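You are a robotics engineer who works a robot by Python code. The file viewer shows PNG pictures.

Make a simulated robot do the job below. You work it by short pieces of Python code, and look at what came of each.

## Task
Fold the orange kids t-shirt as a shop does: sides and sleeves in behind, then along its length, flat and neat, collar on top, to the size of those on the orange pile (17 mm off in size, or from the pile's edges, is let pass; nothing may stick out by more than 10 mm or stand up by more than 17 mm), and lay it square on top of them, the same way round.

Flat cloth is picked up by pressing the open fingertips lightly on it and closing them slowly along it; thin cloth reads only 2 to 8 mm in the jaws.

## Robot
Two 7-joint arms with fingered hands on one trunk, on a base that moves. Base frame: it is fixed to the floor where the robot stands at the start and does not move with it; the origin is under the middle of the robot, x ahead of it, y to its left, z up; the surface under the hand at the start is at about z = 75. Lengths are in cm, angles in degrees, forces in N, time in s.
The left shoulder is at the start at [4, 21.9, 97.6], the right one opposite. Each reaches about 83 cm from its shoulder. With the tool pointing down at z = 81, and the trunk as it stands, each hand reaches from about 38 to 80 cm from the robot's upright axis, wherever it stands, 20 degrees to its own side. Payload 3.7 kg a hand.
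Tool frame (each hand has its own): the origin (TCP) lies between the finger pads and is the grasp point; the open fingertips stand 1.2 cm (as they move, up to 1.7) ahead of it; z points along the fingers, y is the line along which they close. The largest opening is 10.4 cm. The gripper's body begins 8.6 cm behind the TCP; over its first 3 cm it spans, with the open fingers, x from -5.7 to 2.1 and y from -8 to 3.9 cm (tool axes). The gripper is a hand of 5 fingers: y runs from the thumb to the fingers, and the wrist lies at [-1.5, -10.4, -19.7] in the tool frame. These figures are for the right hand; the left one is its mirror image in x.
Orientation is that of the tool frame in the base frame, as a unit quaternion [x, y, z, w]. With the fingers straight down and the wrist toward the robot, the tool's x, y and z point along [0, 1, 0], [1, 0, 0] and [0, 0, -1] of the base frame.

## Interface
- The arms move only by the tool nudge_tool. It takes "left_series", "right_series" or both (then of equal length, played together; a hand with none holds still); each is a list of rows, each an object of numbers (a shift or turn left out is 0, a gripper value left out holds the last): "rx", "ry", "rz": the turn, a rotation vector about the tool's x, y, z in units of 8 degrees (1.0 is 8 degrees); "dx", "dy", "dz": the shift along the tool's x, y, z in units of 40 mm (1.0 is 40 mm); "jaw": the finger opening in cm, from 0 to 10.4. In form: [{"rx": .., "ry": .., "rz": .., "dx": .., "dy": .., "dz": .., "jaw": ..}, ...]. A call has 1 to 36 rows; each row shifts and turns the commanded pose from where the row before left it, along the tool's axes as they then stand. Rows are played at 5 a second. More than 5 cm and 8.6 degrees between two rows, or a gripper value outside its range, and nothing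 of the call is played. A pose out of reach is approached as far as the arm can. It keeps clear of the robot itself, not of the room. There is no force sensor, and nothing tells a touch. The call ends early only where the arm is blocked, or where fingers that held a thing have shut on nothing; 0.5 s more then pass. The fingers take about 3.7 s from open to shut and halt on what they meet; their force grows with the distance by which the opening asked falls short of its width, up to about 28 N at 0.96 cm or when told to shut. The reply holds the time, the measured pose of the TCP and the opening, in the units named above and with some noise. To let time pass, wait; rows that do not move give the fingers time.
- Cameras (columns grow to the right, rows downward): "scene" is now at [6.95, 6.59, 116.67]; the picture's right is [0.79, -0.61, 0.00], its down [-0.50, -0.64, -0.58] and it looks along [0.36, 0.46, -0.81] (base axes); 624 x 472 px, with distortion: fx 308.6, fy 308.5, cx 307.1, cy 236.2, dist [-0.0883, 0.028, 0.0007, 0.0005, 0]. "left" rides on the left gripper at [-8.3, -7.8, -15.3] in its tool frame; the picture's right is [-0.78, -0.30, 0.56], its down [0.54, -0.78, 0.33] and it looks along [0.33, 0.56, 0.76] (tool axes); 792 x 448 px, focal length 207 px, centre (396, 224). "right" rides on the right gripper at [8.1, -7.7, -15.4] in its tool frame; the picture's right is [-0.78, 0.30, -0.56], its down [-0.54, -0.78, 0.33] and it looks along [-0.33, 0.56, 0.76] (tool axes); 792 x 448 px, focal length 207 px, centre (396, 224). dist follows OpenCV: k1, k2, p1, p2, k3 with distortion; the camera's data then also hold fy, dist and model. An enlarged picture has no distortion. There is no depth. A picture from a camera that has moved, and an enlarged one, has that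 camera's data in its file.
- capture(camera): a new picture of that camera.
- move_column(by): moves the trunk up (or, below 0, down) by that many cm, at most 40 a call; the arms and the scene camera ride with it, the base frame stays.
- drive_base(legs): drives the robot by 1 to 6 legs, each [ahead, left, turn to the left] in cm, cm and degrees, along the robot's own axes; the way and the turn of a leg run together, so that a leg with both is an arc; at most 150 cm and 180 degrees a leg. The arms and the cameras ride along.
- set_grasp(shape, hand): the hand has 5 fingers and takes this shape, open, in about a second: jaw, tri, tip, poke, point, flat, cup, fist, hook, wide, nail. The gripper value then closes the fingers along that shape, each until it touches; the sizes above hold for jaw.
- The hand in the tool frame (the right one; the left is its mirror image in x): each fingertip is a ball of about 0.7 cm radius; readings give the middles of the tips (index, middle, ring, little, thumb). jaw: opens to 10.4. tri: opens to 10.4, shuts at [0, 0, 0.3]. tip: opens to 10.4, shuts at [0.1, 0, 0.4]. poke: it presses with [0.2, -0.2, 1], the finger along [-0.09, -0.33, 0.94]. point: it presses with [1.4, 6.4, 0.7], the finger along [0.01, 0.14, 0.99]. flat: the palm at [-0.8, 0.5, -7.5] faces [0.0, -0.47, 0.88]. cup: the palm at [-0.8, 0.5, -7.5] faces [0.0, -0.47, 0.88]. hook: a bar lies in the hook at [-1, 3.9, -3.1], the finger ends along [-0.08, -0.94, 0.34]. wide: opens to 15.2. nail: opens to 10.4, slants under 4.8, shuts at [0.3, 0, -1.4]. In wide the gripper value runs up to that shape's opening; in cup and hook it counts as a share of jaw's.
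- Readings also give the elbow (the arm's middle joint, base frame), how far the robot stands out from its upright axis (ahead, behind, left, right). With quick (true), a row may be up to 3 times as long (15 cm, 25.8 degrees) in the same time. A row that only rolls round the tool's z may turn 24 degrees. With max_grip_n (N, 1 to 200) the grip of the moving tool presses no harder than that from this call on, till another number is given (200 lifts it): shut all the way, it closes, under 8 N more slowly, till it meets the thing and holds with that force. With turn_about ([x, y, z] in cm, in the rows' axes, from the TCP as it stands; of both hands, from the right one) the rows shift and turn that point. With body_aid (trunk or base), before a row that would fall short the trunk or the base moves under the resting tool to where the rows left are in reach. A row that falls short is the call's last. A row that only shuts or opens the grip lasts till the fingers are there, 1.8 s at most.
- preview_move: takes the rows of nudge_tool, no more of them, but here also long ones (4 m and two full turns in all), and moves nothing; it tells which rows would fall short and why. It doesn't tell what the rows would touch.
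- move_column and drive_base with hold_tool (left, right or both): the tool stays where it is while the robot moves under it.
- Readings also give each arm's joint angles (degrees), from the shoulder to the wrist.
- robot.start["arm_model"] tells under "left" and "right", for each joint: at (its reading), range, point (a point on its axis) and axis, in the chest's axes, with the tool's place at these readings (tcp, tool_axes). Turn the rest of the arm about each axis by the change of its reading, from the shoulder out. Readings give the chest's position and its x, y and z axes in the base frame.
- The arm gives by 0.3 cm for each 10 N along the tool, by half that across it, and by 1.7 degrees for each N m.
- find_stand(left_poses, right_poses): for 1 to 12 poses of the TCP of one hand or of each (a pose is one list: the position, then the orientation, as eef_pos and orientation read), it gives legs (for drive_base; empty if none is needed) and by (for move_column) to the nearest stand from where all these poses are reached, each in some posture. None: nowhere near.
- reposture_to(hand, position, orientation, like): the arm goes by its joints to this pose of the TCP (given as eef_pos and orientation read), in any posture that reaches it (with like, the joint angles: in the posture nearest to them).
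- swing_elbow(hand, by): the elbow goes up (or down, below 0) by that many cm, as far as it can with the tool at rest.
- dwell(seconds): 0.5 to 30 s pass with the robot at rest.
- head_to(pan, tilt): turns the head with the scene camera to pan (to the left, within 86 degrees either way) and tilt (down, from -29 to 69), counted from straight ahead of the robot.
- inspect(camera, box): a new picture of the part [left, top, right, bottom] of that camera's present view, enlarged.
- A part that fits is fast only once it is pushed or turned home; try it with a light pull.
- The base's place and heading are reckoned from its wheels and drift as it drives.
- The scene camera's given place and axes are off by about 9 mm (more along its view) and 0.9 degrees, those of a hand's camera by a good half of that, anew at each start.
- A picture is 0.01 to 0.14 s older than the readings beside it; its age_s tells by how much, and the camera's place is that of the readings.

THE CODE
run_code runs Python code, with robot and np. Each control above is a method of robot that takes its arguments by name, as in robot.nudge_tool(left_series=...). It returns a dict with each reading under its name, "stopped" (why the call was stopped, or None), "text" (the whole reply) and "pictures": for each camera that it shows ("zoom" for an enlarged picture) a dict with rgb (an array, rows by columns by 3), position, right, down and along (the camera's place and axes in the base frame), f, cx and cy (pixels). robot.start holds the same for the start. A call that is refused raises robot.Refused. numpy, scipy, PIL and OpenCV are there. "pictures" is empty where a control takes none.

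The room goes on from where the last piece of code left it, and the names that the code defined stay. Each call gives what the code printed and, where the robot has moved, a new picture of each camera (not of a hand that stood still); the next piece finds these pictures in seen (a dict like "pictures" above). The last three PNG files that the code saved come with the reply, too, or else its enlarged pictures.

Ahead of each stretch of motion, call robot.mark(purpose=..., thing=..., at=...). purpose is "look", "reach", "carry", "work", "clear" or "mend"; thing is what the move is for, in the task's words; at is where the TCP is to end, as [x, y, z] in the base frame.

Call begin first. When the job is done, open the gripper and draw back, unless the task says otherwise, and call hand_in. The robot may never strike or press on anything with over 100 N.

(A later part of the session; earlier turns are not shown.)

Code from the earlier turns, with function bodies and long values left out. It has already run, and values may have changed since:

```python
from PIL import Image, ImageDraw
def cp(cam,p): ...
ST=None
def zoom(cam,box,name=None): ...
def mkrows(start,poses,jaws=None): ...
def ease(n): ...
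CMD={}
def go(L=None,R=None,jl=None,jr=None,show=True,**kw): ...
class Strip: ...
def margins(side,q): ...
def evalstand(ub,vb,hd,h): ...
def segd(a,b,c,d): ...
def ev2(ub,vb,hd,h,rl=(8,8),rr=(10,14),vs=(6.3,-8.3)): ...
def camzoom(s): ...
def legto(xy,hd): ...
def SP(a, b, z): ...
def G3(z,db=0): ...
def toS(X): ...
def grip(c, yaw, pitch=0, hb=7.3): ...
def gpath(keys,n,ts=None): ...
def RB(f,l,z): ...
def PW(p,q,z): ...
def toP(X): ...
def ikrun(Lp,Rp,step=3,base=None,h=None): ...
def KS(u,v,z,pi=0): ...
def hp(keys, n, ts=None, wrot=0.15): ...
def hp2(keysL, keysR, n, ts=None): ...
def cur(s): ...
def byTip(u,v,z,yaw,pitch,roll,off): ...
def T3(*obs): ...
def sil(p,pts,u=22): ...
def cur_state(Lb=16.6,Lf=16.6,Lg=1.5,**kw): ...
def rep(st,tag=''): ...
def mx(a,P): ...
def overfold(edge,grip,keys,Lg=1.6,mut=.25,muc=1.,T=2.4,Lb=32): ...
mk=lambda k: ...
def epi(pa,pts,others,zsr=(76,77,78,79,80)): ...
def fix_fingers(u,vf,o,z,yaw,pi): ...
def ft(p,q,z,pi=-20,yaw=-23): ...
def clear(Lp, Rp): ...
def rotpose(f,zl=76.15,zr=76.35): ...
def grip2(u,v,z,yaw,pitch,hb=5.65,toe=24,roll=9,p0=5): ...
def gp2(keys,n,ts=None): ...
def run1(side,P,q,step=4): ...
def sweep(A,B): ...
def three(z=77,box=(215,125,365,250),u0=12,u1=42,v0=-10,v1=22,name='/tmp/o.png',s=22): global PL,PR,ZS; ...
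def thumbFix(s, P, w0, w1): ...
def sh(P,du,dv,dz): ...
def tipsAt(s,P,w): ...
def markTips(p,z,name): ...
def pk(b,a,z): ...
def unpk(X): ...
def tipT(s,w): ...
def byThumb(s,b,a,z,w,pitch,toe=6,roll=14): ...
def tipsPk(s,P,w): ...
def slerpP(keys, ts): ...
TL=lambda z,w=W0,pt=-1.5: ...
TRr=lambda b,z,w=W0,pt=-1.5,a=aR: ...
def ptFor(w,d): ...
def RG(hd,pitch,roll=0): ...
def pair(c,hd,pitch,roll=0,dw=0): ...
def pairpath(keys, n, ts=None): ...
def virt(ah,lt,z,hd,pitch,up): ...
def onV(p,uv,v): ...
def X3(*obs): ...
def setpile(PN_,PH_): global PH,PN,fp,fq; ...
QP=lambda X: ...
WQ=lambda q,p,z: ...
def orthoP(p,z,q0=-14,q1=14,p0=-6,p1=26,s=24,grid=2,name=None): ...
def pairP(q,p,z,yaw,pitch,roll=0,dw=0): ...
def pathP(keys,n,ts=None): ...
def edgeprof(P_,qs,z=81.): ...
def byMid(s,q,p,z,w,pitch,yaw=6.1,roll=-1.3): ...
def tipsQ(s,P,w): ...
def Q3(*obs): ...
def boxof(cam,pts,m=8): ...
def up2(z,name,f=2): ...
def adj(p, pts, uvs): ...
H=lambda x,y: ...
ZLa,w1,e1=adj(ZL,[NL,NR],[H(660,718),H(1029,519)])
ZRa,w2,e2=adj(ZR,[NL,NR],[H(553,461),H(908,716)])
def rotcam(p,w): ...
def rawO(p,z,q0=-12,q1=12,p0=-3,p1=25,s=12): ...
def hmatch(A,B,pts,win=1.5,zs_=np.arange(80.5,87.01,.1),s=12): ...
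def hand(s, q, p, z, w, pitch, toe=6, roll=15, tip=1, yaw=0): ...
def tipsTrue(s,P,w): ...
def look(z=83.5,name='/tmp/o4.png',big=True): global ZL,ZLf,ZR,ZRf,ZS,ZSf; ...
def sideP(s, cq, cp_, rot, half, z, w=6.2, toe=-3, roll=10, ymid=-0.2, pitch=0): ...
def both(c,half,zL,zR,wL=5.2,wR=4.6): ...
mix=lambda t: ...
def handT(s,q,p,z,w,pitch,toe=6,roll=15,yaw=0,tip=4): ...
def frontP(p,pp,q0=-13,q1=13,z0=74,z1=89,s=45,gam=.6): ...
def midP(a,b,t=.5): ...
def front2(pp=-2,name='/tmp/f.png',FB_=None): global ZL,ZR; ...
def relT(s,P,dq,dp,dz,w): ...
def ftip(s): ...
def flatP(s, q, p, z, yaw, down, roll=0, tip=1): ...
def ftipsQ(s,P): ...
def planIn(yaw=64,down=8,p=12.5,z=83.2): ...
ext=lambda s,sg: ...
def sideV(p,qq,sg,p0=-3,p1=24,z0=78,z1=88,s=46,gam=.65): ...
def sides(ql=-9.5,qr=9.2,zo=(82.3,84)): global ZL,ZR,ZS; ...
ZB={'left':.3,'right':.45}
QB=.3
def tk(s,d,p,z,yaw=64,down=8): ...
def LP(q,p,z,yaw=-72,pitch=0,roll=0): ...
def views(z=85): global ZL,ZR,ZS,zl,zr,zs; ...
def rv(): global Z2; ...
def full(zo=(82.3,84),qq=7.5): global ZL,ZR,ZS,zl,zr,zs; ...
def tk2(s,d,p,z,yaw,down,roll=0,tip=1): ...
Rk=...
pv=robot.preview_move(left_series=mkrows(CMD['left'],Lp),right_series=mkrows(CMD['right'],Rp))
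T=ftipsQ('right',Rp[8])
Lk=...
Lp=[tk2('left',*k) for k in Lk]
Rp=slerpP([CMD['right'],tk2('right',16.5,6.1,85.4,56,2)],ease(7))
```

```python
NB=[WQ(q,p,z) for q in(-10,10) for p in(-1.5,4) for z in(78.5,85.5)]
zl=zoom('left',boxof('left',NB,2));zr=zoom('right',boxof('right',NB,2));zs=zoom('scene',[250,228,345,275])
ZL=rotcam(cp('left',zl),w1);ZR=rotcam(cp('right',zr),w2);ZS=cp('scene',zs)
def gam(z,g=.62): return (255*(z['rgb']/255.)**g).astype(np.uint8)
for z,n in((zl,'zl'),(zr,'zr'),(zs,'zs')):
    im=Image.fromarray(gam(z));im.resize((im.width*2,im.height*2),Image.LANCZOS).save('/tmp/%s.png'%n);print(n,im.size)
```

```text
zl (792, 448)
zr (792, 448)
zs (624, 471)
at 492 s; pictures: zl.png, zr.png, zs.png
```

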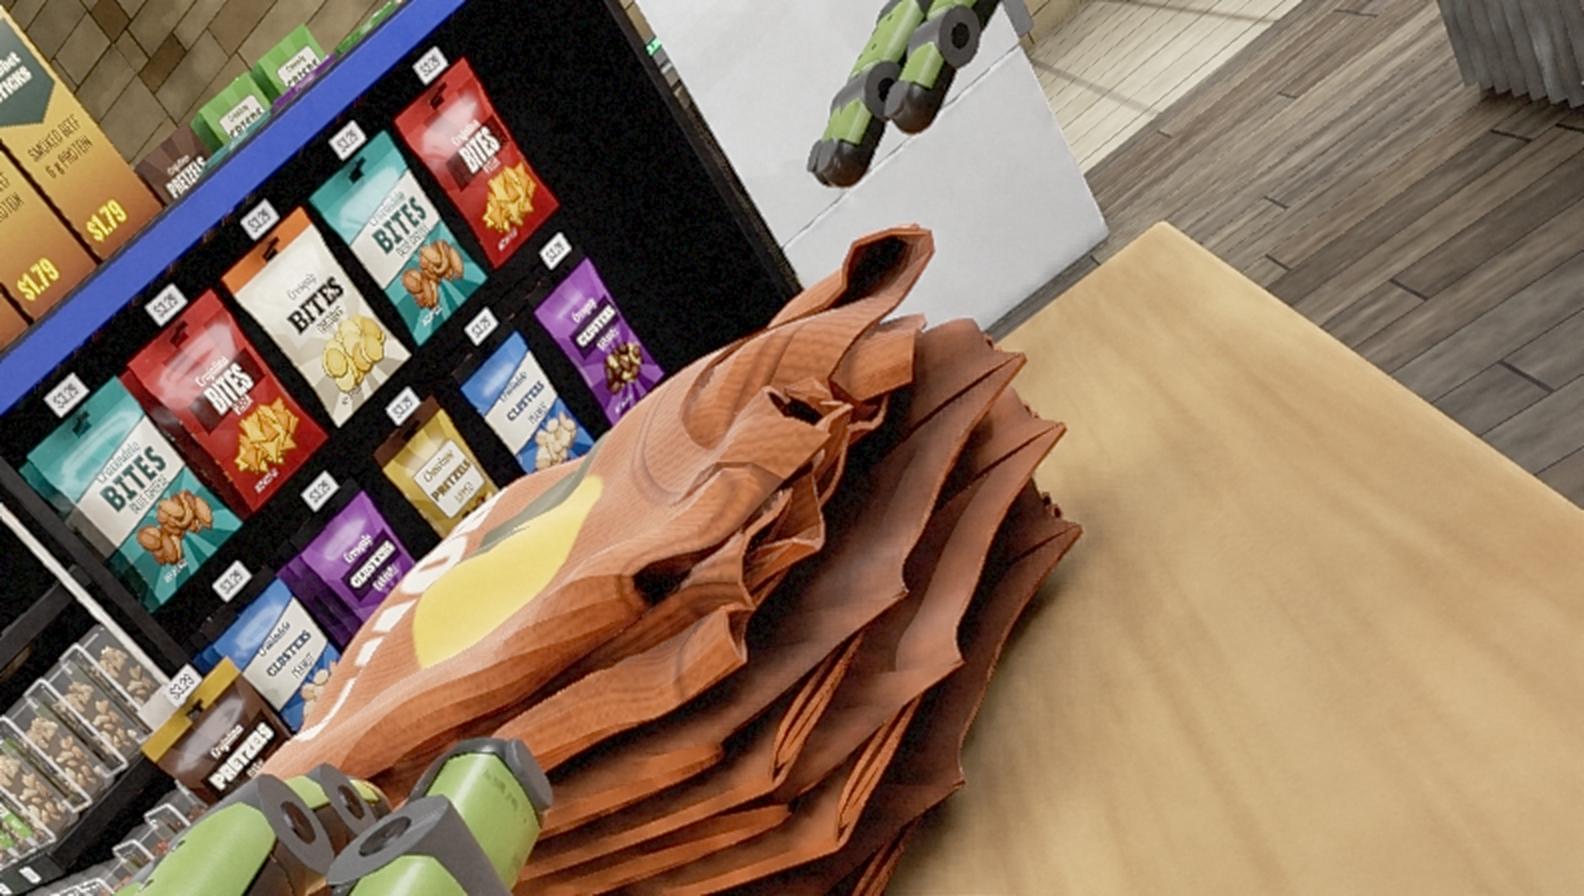

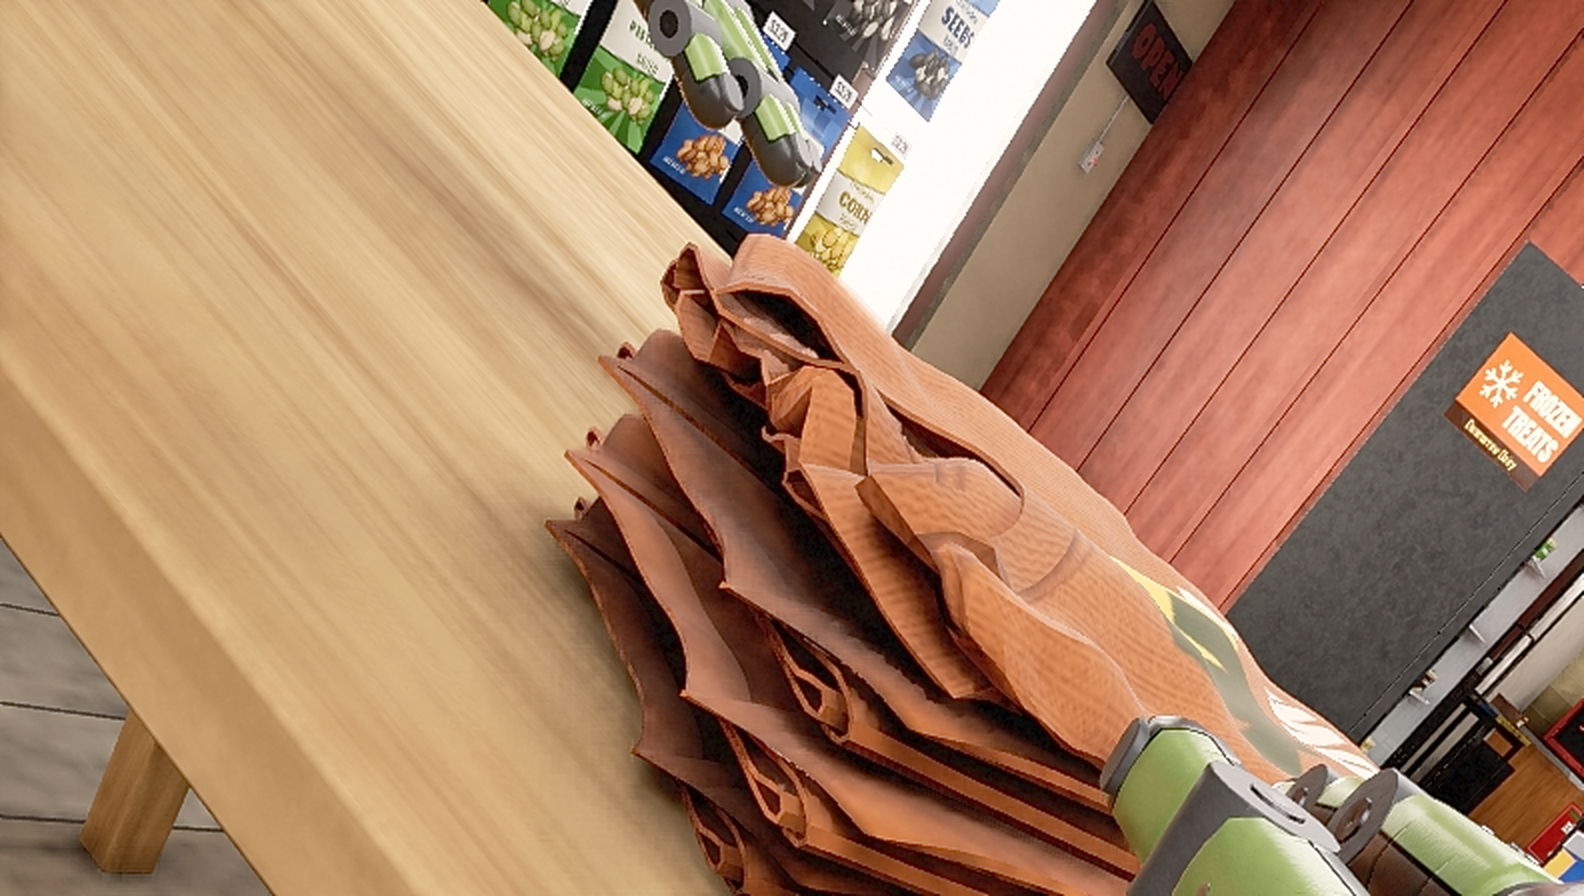

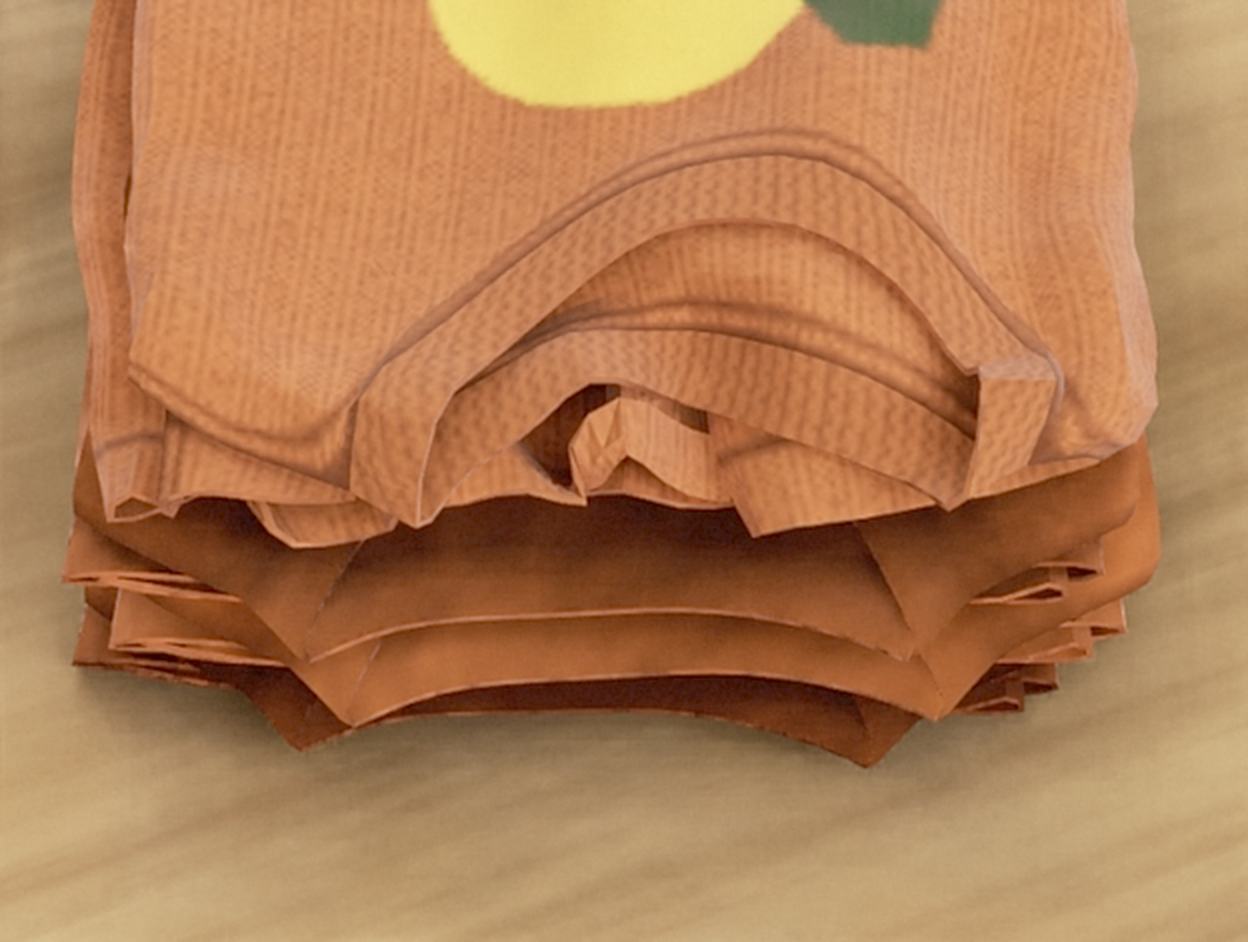

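```python
h=lambda u:(u[0]/2,u[1]/2)
pts={'pile1 L':((905,593),(600,358),(308,660)),'pile1 R':((1026,358),(722,586),(905,660)),'pile2 L':((961,661),(567,455),(352,725)),'pile2 R':((1064,425),(683,693),(937,720)),
'pile3 L':((963,783),(546,524),(300,750)),'pile3 R':((1082,527),(634,753),(866,766)),
'my neck L':((850,407),(716,297),(420,527)),'my neck R':((932,238),(858,485),(950,510)),'flap corner':((912,380),(802,467),(755,535)),'hem L':((746,660),None,(108,520)),'hem droop':((822,545),(712,362),(297,547)),
'rib apex':((690,420),(1022,500),(750,220)),'pile hem L':((780,785),None,(62,580)),'pile hem R':(None,(838,742),(1103,572)),'pile shoulder L':((722,755),None,(80,510)),'my shoulder L':((632,580),None,(130,365))}
for k,(a,b,c) in pts.items():
    obs=[(P,h(u)) for P,u in((ZL,a),(ZR,b),(ZS,c)) if u is not None];print(k,*Q3(*obs))
```

```text
pile1 L [-5.06 -0.01 79.84] 8.1
pile1 R [ 4.74  0.07 79.77] 7.3
pile2 L [-4.46  0.09 77.7 ] 7.6
pile2 R [ 5.36  0.23 77.69] 7.5
pile3 L [-5.55  0.86 75.58] 7.7
pile3 R [ 4.29  0.58 75.55] 6.8
my neck L [-2.89  0.45 82.87] 8.6
my neck R [ 5.37  0.9  82.98] 7.6
flap corner [ 2.21  1.39 81.64] 6.9
hem L [-8.14  1.9  81.34] 3.0
hem droop [-4.81  1.51 81.27] 7.8
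rib apex [ 2.06  6.37 83.7 ] 10.6
pile hem L [-9.2   2.17 79.15] 3.5
pile hem R [ 8.23  1.77 79.44] 7.9
pile shoulder L [-8.88  3.06 80.05] 1.4
my shoulder L [-7.63  3.37 83.63] 3.1
at 492 s; pictures: none, as the robot has not moved
```

```python
Lk=[(15.4,7.2,84.6,58,3),(13.6,9.2,83.4,62,4),(11.9,10.7,82.5,65,5),(10.7,11.2,82.2,66,5),(10.0,11.2,82.15,66,5),(9.45,11.2,82.15,66,5),(9.0,11.2,82.2,66,5),(8.65,11.2,82.25,66,5),(8.7,11.2,82.65,66,5),(9.3,11.2,82.9,66,5),(10.8,11,83.2,65,5),(13,10,84,62,4),(15.2,8.8,85.2,59,3),(16.3,8,85.8,57,2)]
Lp=[tk2('left',*k) for k in Lk];print(mx(CMD['left'],Lp),ftipsQ('left',Lp[7]).round(1))
robot.mark(purpose='work',thing='left side fold of the orange t-shirt',at=Lp[7][0].round(1).tolist())
r=go(Lp,None,show=False);sides(-8.5,8.5)
```

```text
(np.float64(2.98), np.float64(4.12)) [[ -8.5   8.8  82. ]
 [ -8.4  11.2  82. ]
 [-10.1  13.   82. ]
 [-13.3  13.9  82.3]
 [-11.5   4.3  82.4]]
left uvz [ 49.01 -10.7   78.99] err [ 0.05 -0.07 -0.03] [-0.07 -0.17 -0.14] open 9.61
right uvz [ 90.47 -30.06  78.43] err [ 0.05  0.07 -0.04] [ 0.1   0.19 -0.05] open 9.61
[array([-29.3, -11.9,  90.3]), array([ 29.4, -13.5,  88. ]), array([  1.4, -35.8, 136.3])]
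at 495 s; pictures: scene, left, sv.png, o4.png
```

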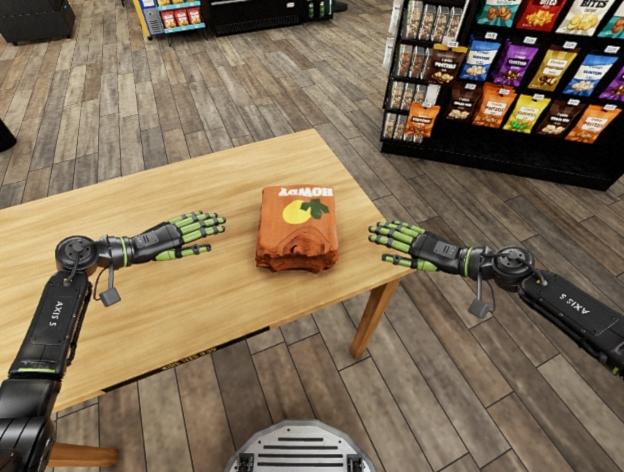

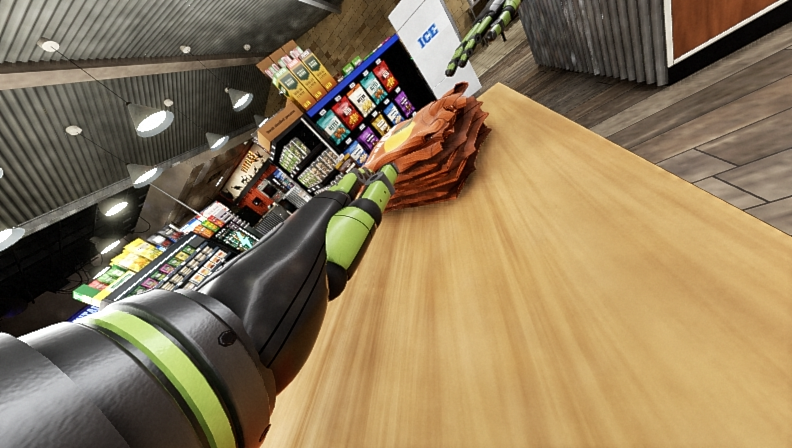

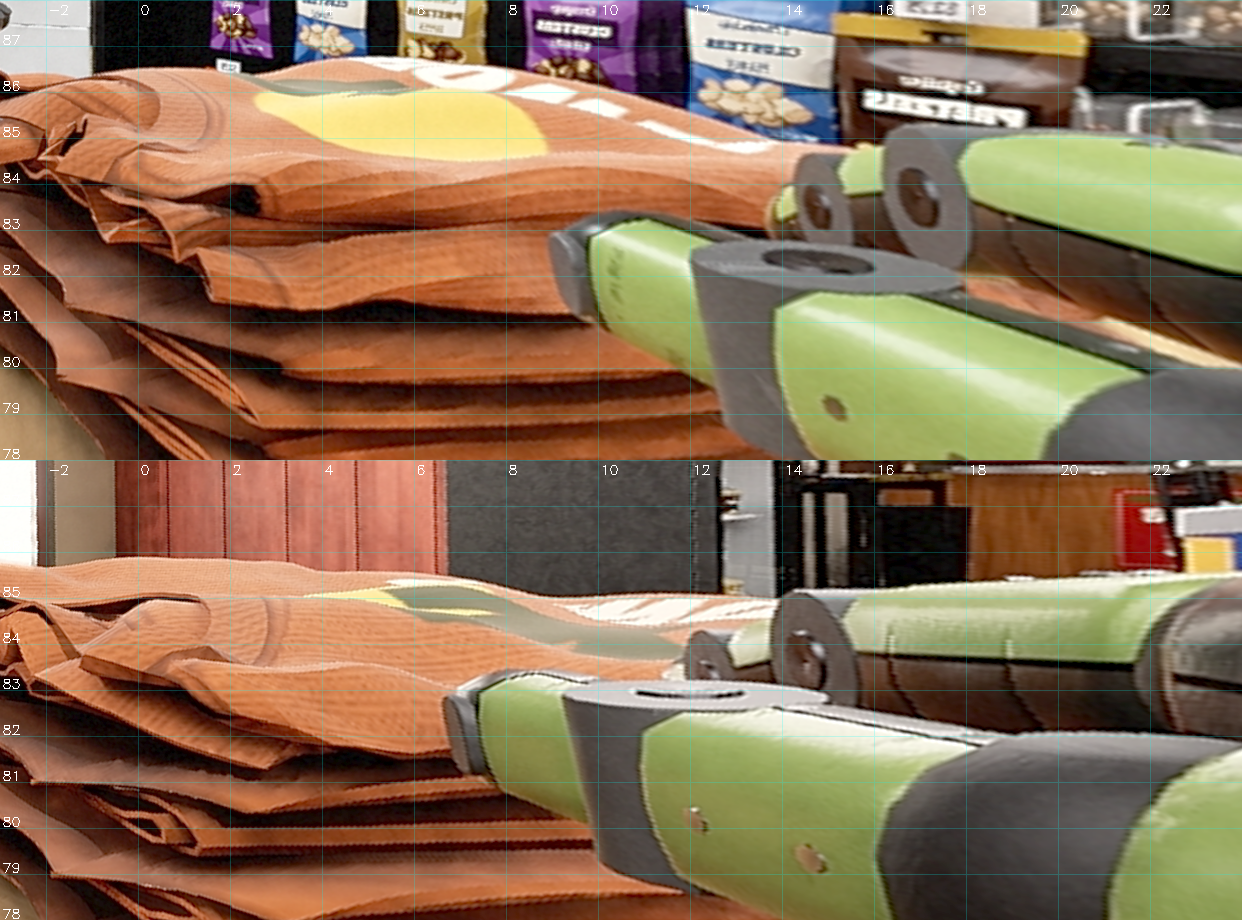

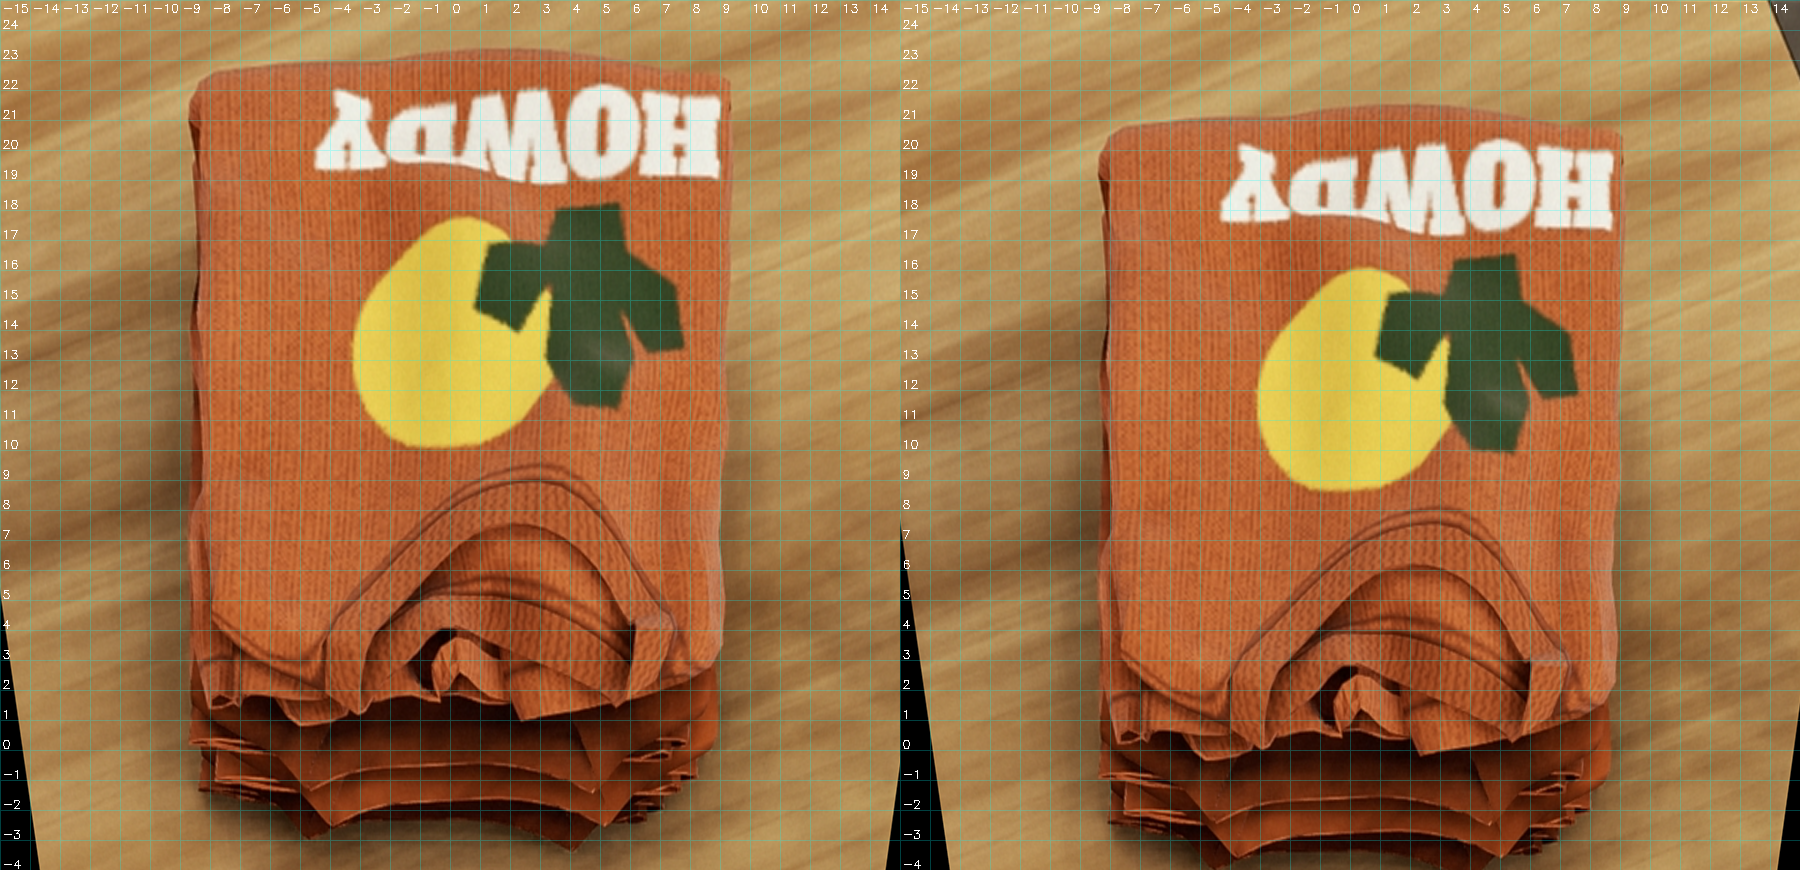

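```python
Lk=[(14.6,7.2,85.9,59,3),(11.6,5.9,86.0,61,5),(8.3,5.0,86.0,63,7),(5.3,4.5,85.8,64,8),(3.7,4.3,85.2,64,8),(3.35,4.3,84.3,64,8),(3.3,4.3,83.6,64,8),(3.3,4.3,83.1,64,8),(3.7,4.38,83.05,64,8),(4.2,4.46,83.05,64,8),(4.7,4.55,83.05,64,8)]
Lp=[tk2('left',*k) for k in Lk];print(mx(CMD['left'],Lp),ftipsQ('left',Lp[7]).round(1))
robot.mark(purpose='work',thing='collar of the orange t-shirt',at=Lp[-1][0].round(1).tolist())
r=go(Lp,None,show=False);print(ST['left_fingertips']);sides(-8.5,8.5)
```

```text
(np.float64(3.05), np.float64(2.83)) [[-3.1  1.9 82.9]
 [-3.   4.3 82.8]
 [-4.8  6.  82.9]
 [-8.   6.9 83.3]
 [-5.8 -2.7 83.6]]
left uvz [ 57.52 -17.29  77.15] err [ 0.08 -0.06 -0.06] [-0.24 -0.19 -0.24] open 9.61
right uvz [ 90.52 -30.07  78.41] err [ 0.05  0.02 -0.06] [ 0.1   0.19 -0.05] open 9.61
[[-1.07, 9.63, -2.5], [1.02, 10.63, -2.06], [3.33, 9.79, -2.4], [5.46, 7.62, -3.6], [-4.0, 5.63, -4.71]]
[array([-19.5, -13.3,  89.8]), array([ 29.5, -13.4,  88. ]), array([  1.5, -35.7, 136.3])]
at 498 s; pictures: scene, left, sv.png, o4.png
```

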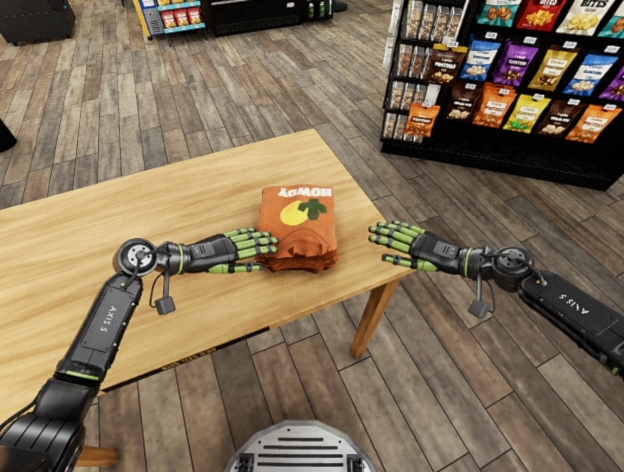

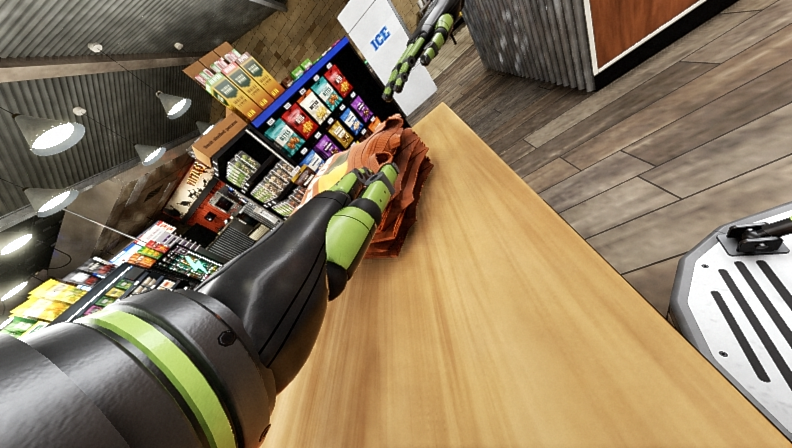

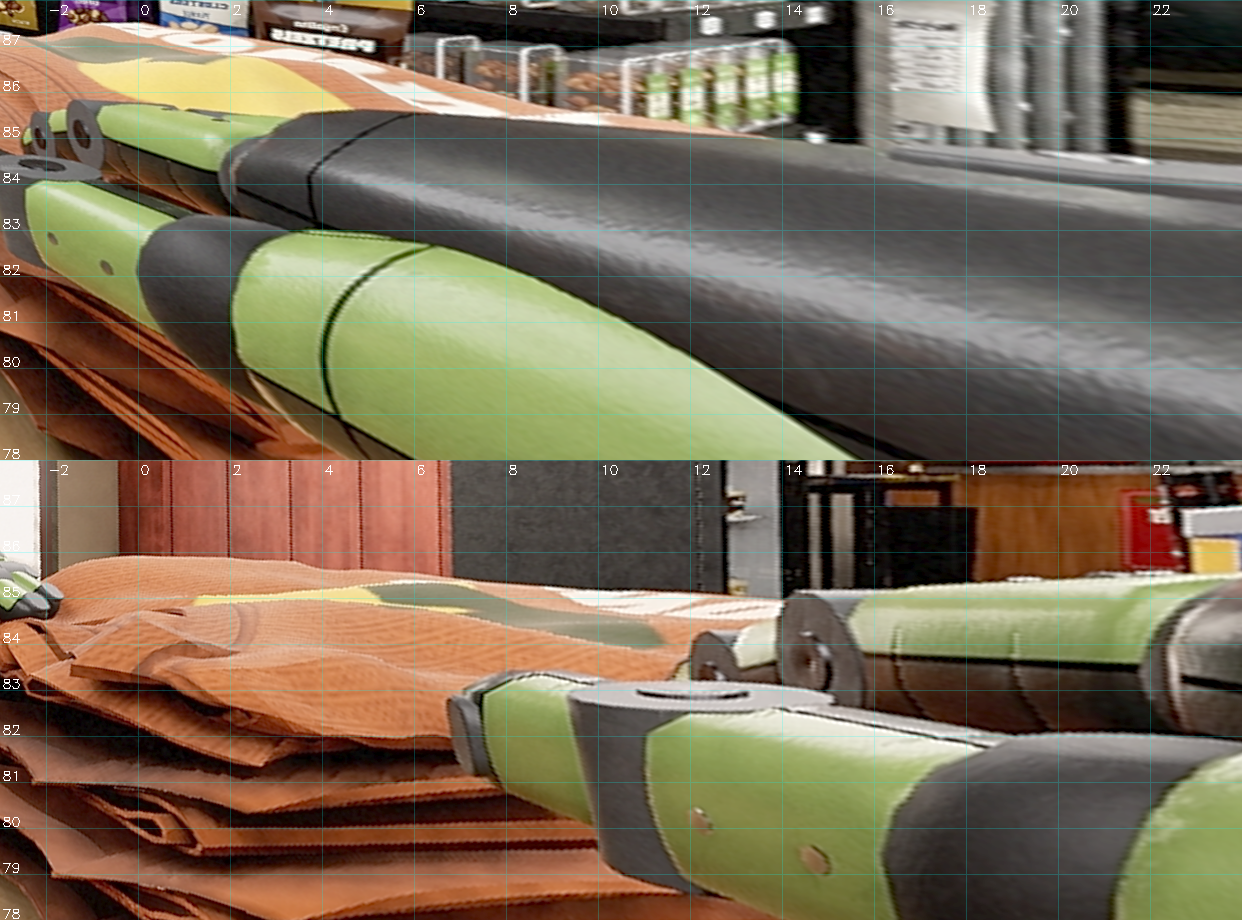

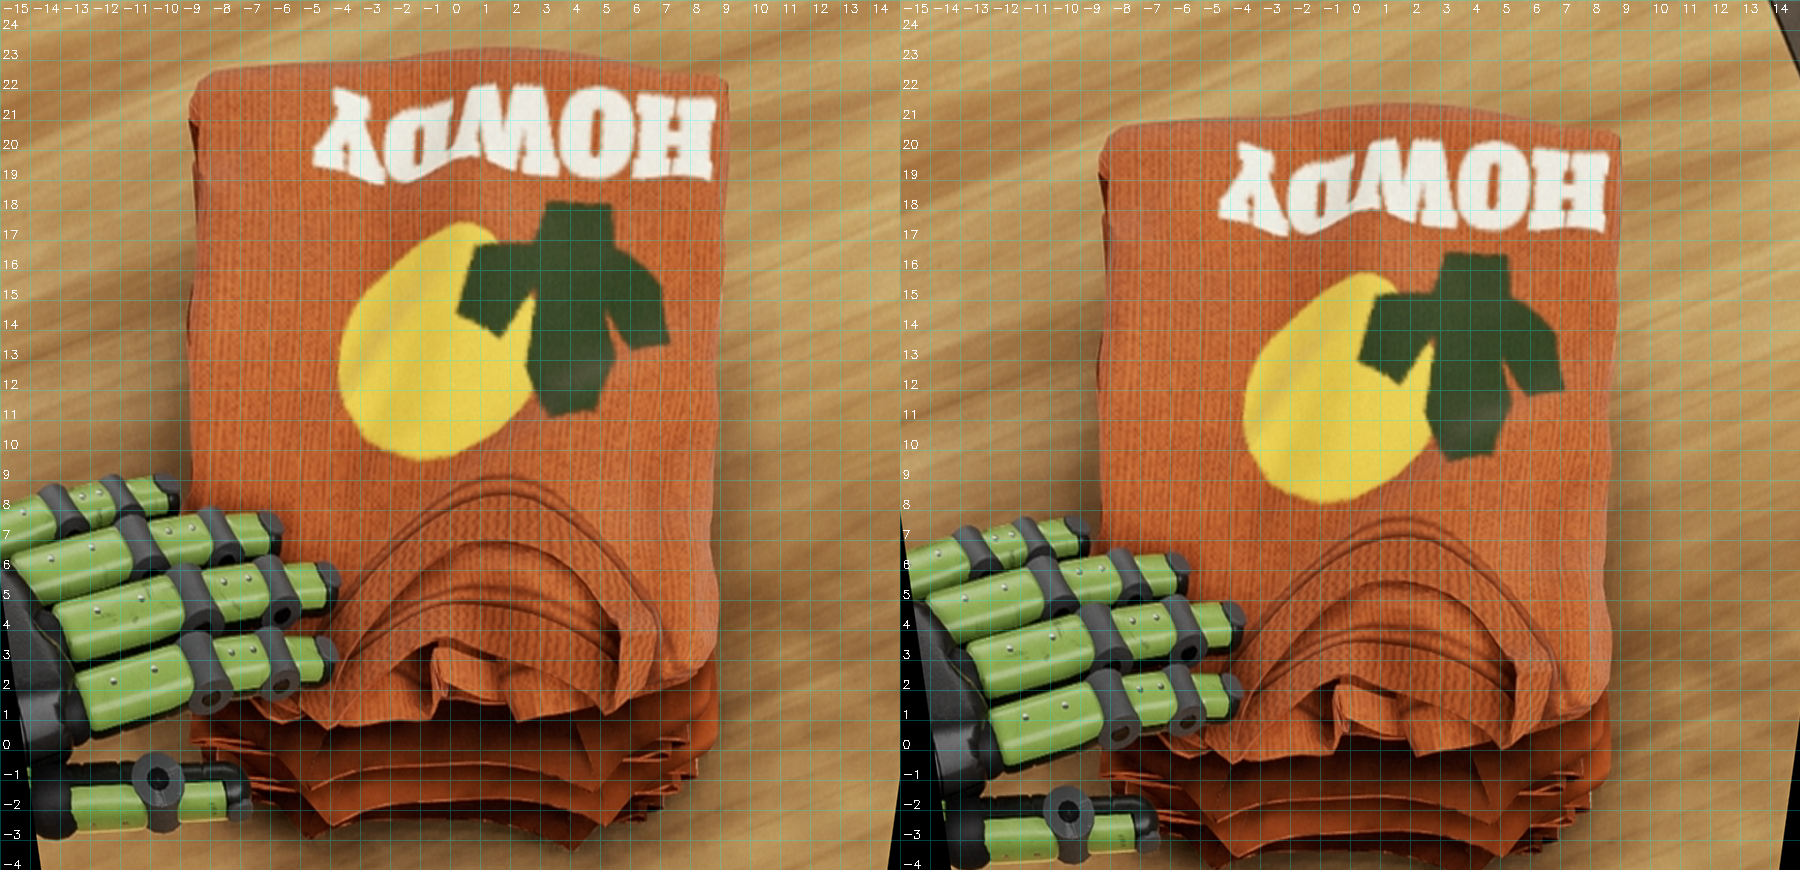

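```python
Lk=[(4.9,4.8,83.05,64,8),(5.0,4.95,83.05,64,8),(5.0,4.95,83.8,64,8),(5.1,5.0,85.1,64,8),(6.6,5.1,86.1,64,7),(9.6,5.4,86.3,62,6),(12.8,5.8,86.1,60,4),(15.4,6.1,85.6,57,2),(16.5,6.1,85.3,56,2)]
Lp=[tk2('left',*k) for k in Lk]
r=go(Lp[:2],None,show=False)
robot.mark(purpose='clear',thing='collar of the orange t-shirt',at=Lp[-1][0].round(1).tolist())
r=go(Lp[2:],None,show=False);sides(-8.5,8.5)
zs=zoom('scene',[250,228,345,275]);im=Image.fromarray(gam(zs));im.resize((im.width*2,im.height*2),Image.LANCZOS).save('/tmp/zs.png');ZS=cp('scene',zs)
```

```text
left uvz [ 57.36 -16.8   77.17] err [ 0.08 -0.02 -0.04] [-0.24 -0.19 -0.24] open 9.61
right uvz [ 90.52 -30.06  78.42] err [ 0.06  0.02 -0.05] [ 0.1   0.19 -0.05] open 9.61
left uvz [ 48.   -12.47  78.39] err [ 0.07  0.08 -0.13] [-0.3   0.05  0.02] open 9.61
right uvz [ 90.5  -30.05  78.42] err [ 0.07  0.04 -0.05] [ 0.1   0.19 -0.05] open 9.61
[array([-29.3, -14. ,  89.7]), array([ 29.5, -13.4,  88. ]), array([  1.5, -35.7, 136.2])]
at 501 s; pictures: scene, left, sv.png, o4.png, zs.png
```

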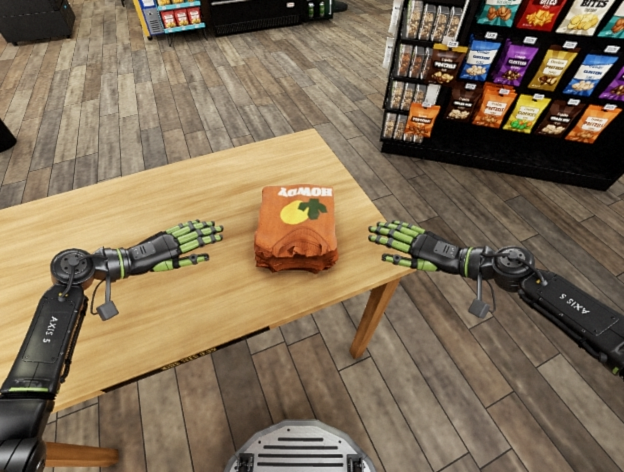

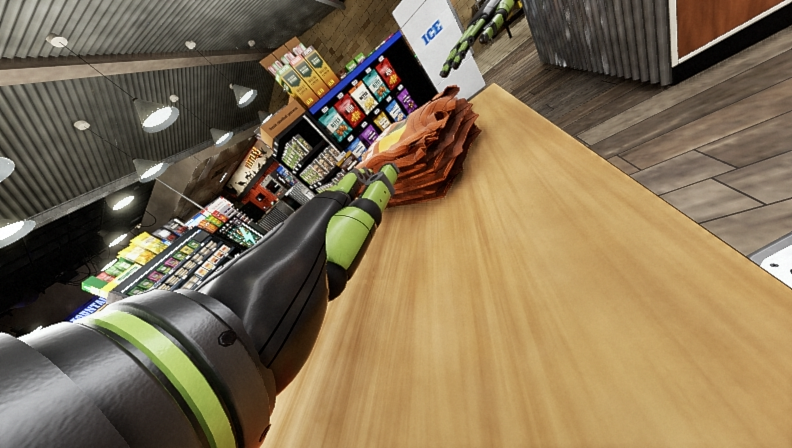

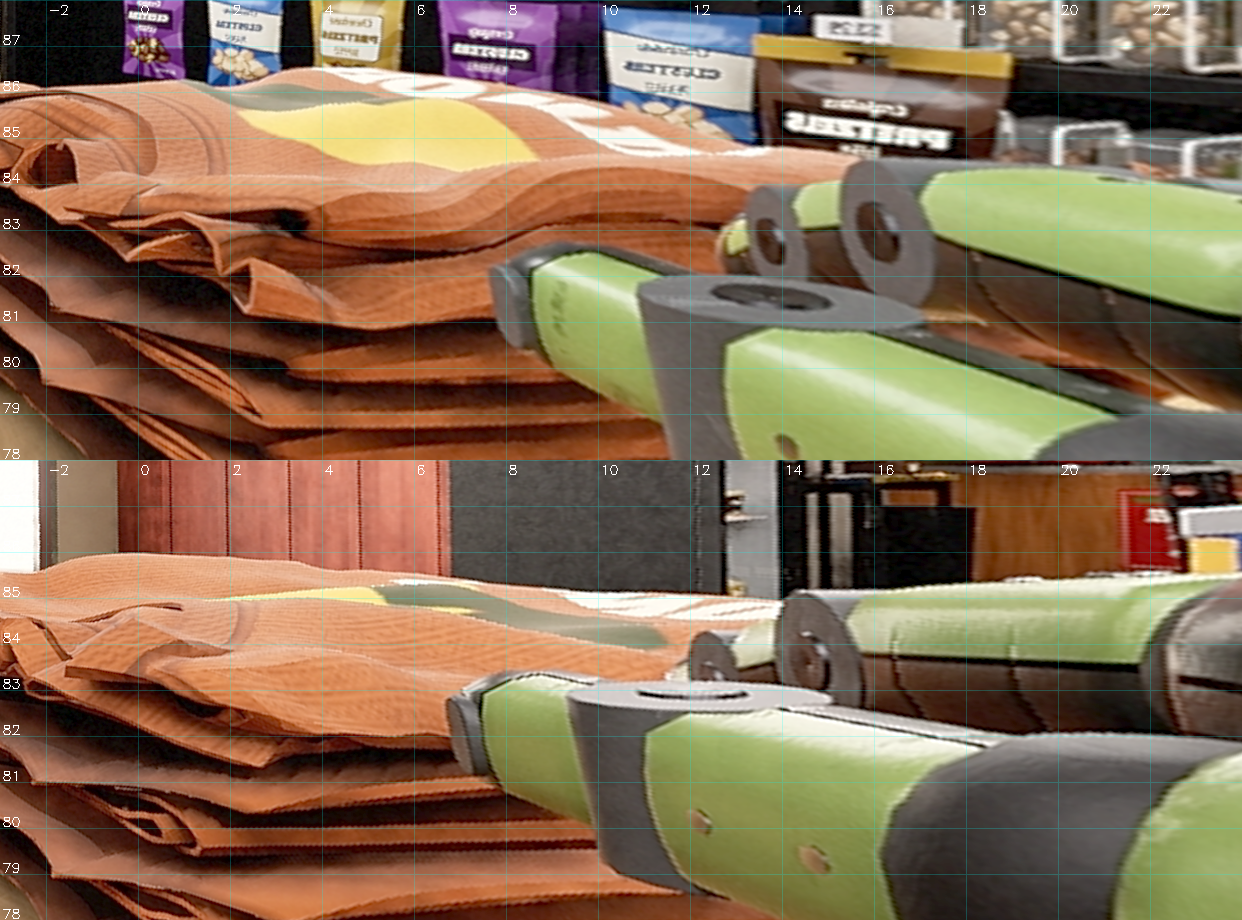

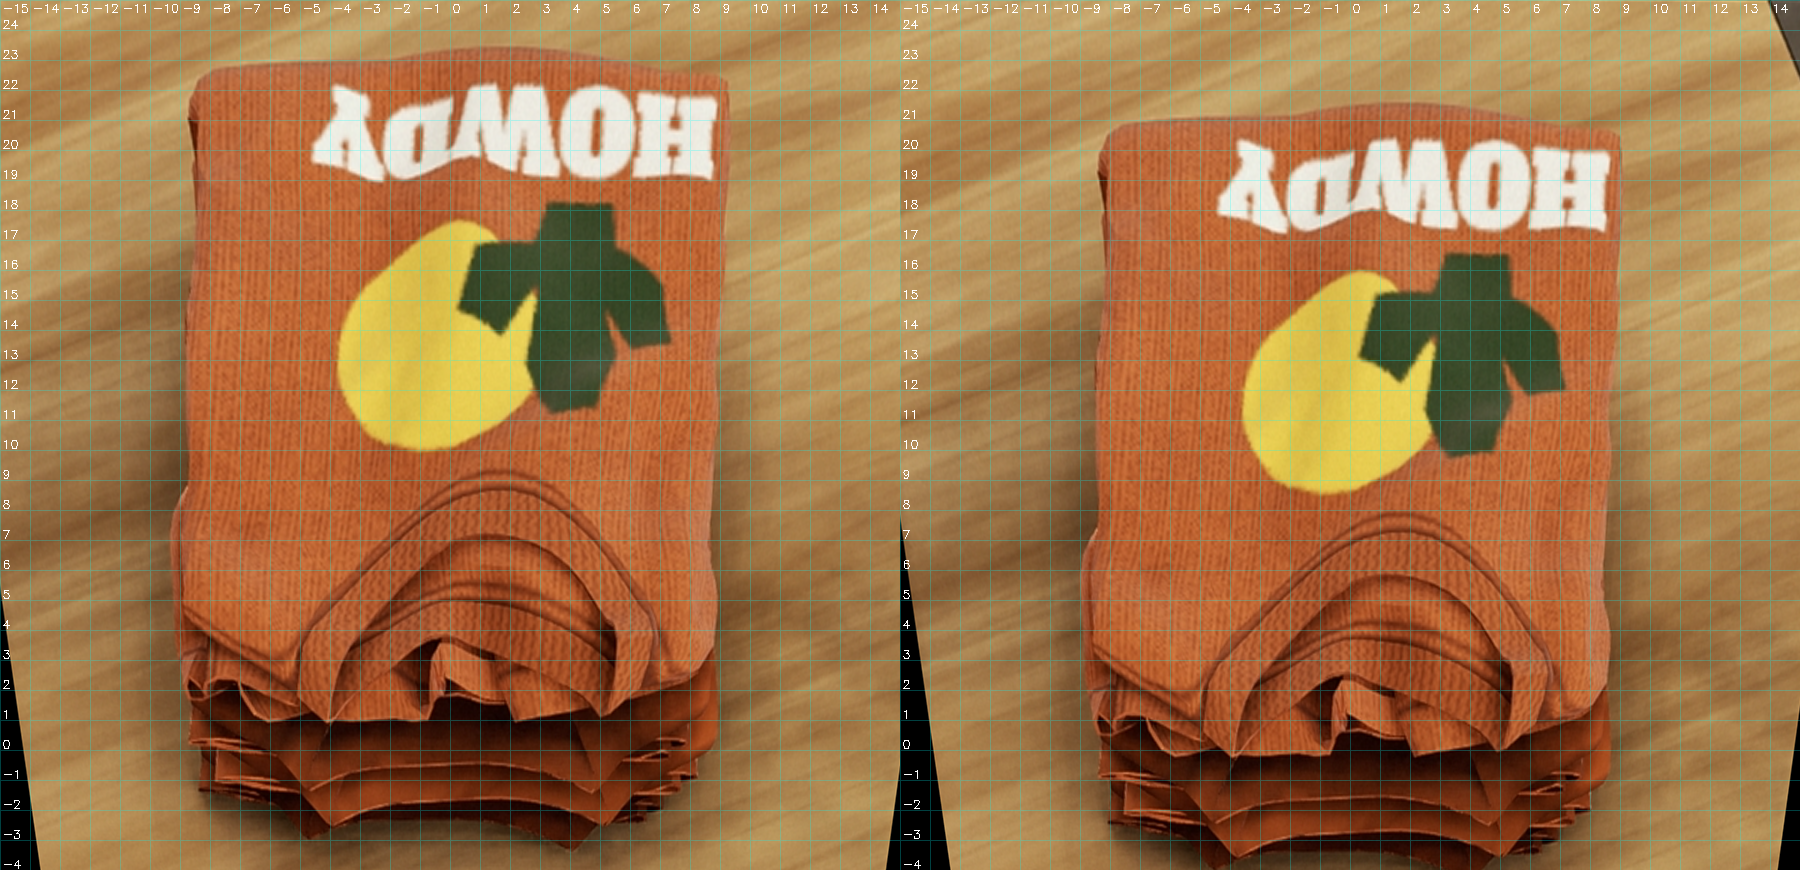

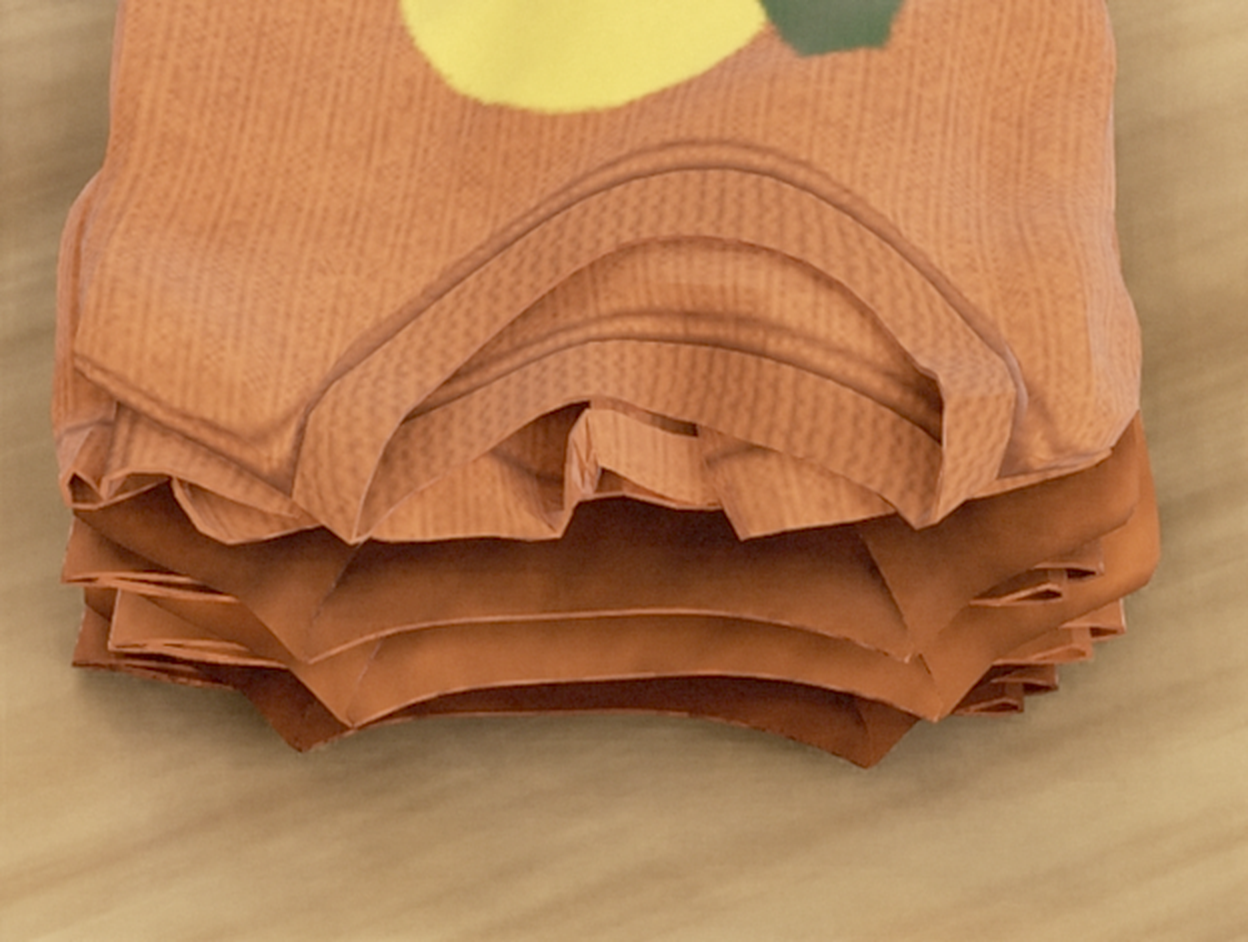

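```python
Lk=[(15.3,6.4,84.6,58,3),(13.5,6.9,83.4,62,4),(11.8,7.4,82.5,65,5),(10.6,7.6,82.15,66,5),(9.9,7.6,82.1,66,5),(9.35,7.6,82.1,66,5),(8.95,7.6,82.15,66,5),(9.0,7.6,82.45,66,5),(9.7,7.6,82.6,66,5),(11.2,7.5,83,65,5),(13.4,7.2,84,62,4),(15.6,6.6,85.3,59,3),(16.8,6.2,86,57,2)]
Lp=[tk2('left',*k) for k in Lk];print(mx(CMD['left'],Lp),ftipsQ('left',Lp[6]).round(1))
robot.mark(purpose='work',thing='left side fold of the orange t-shirt',at=Lp[6][0].round(1).tolist())
r=go(Lp,None,show=False);sides(-8.5,8.5)
```

```text
(np.float64(2.35), np.float64(4.12)) [[ -8.8   5.2  81.9]
 [ -8.6   7.6  81.9]
 [-10.4   9.4  81.9]
 [-13.6  10.3  82.2]
 [-11.8   0.7  82.3]]
left uvz [ 47.87 -12.07  79.06] err [ 0.15 -0.06 -0.16] [-0.13  0.14 -0.32] open 9.61
right uvz [ 90.47 -30.04  78.42] err [ 0.07  0.07 -0.05] [ 0.1   0.19 -0.05] open 9.61
[array([-29.9, -13.5,  90.4]), array([ 29.5, -13.4,  88. ]), array([  1.4, -35.7, 136.2])]
at 505 s; pictures: scene, left, sv.png, o4.png
```

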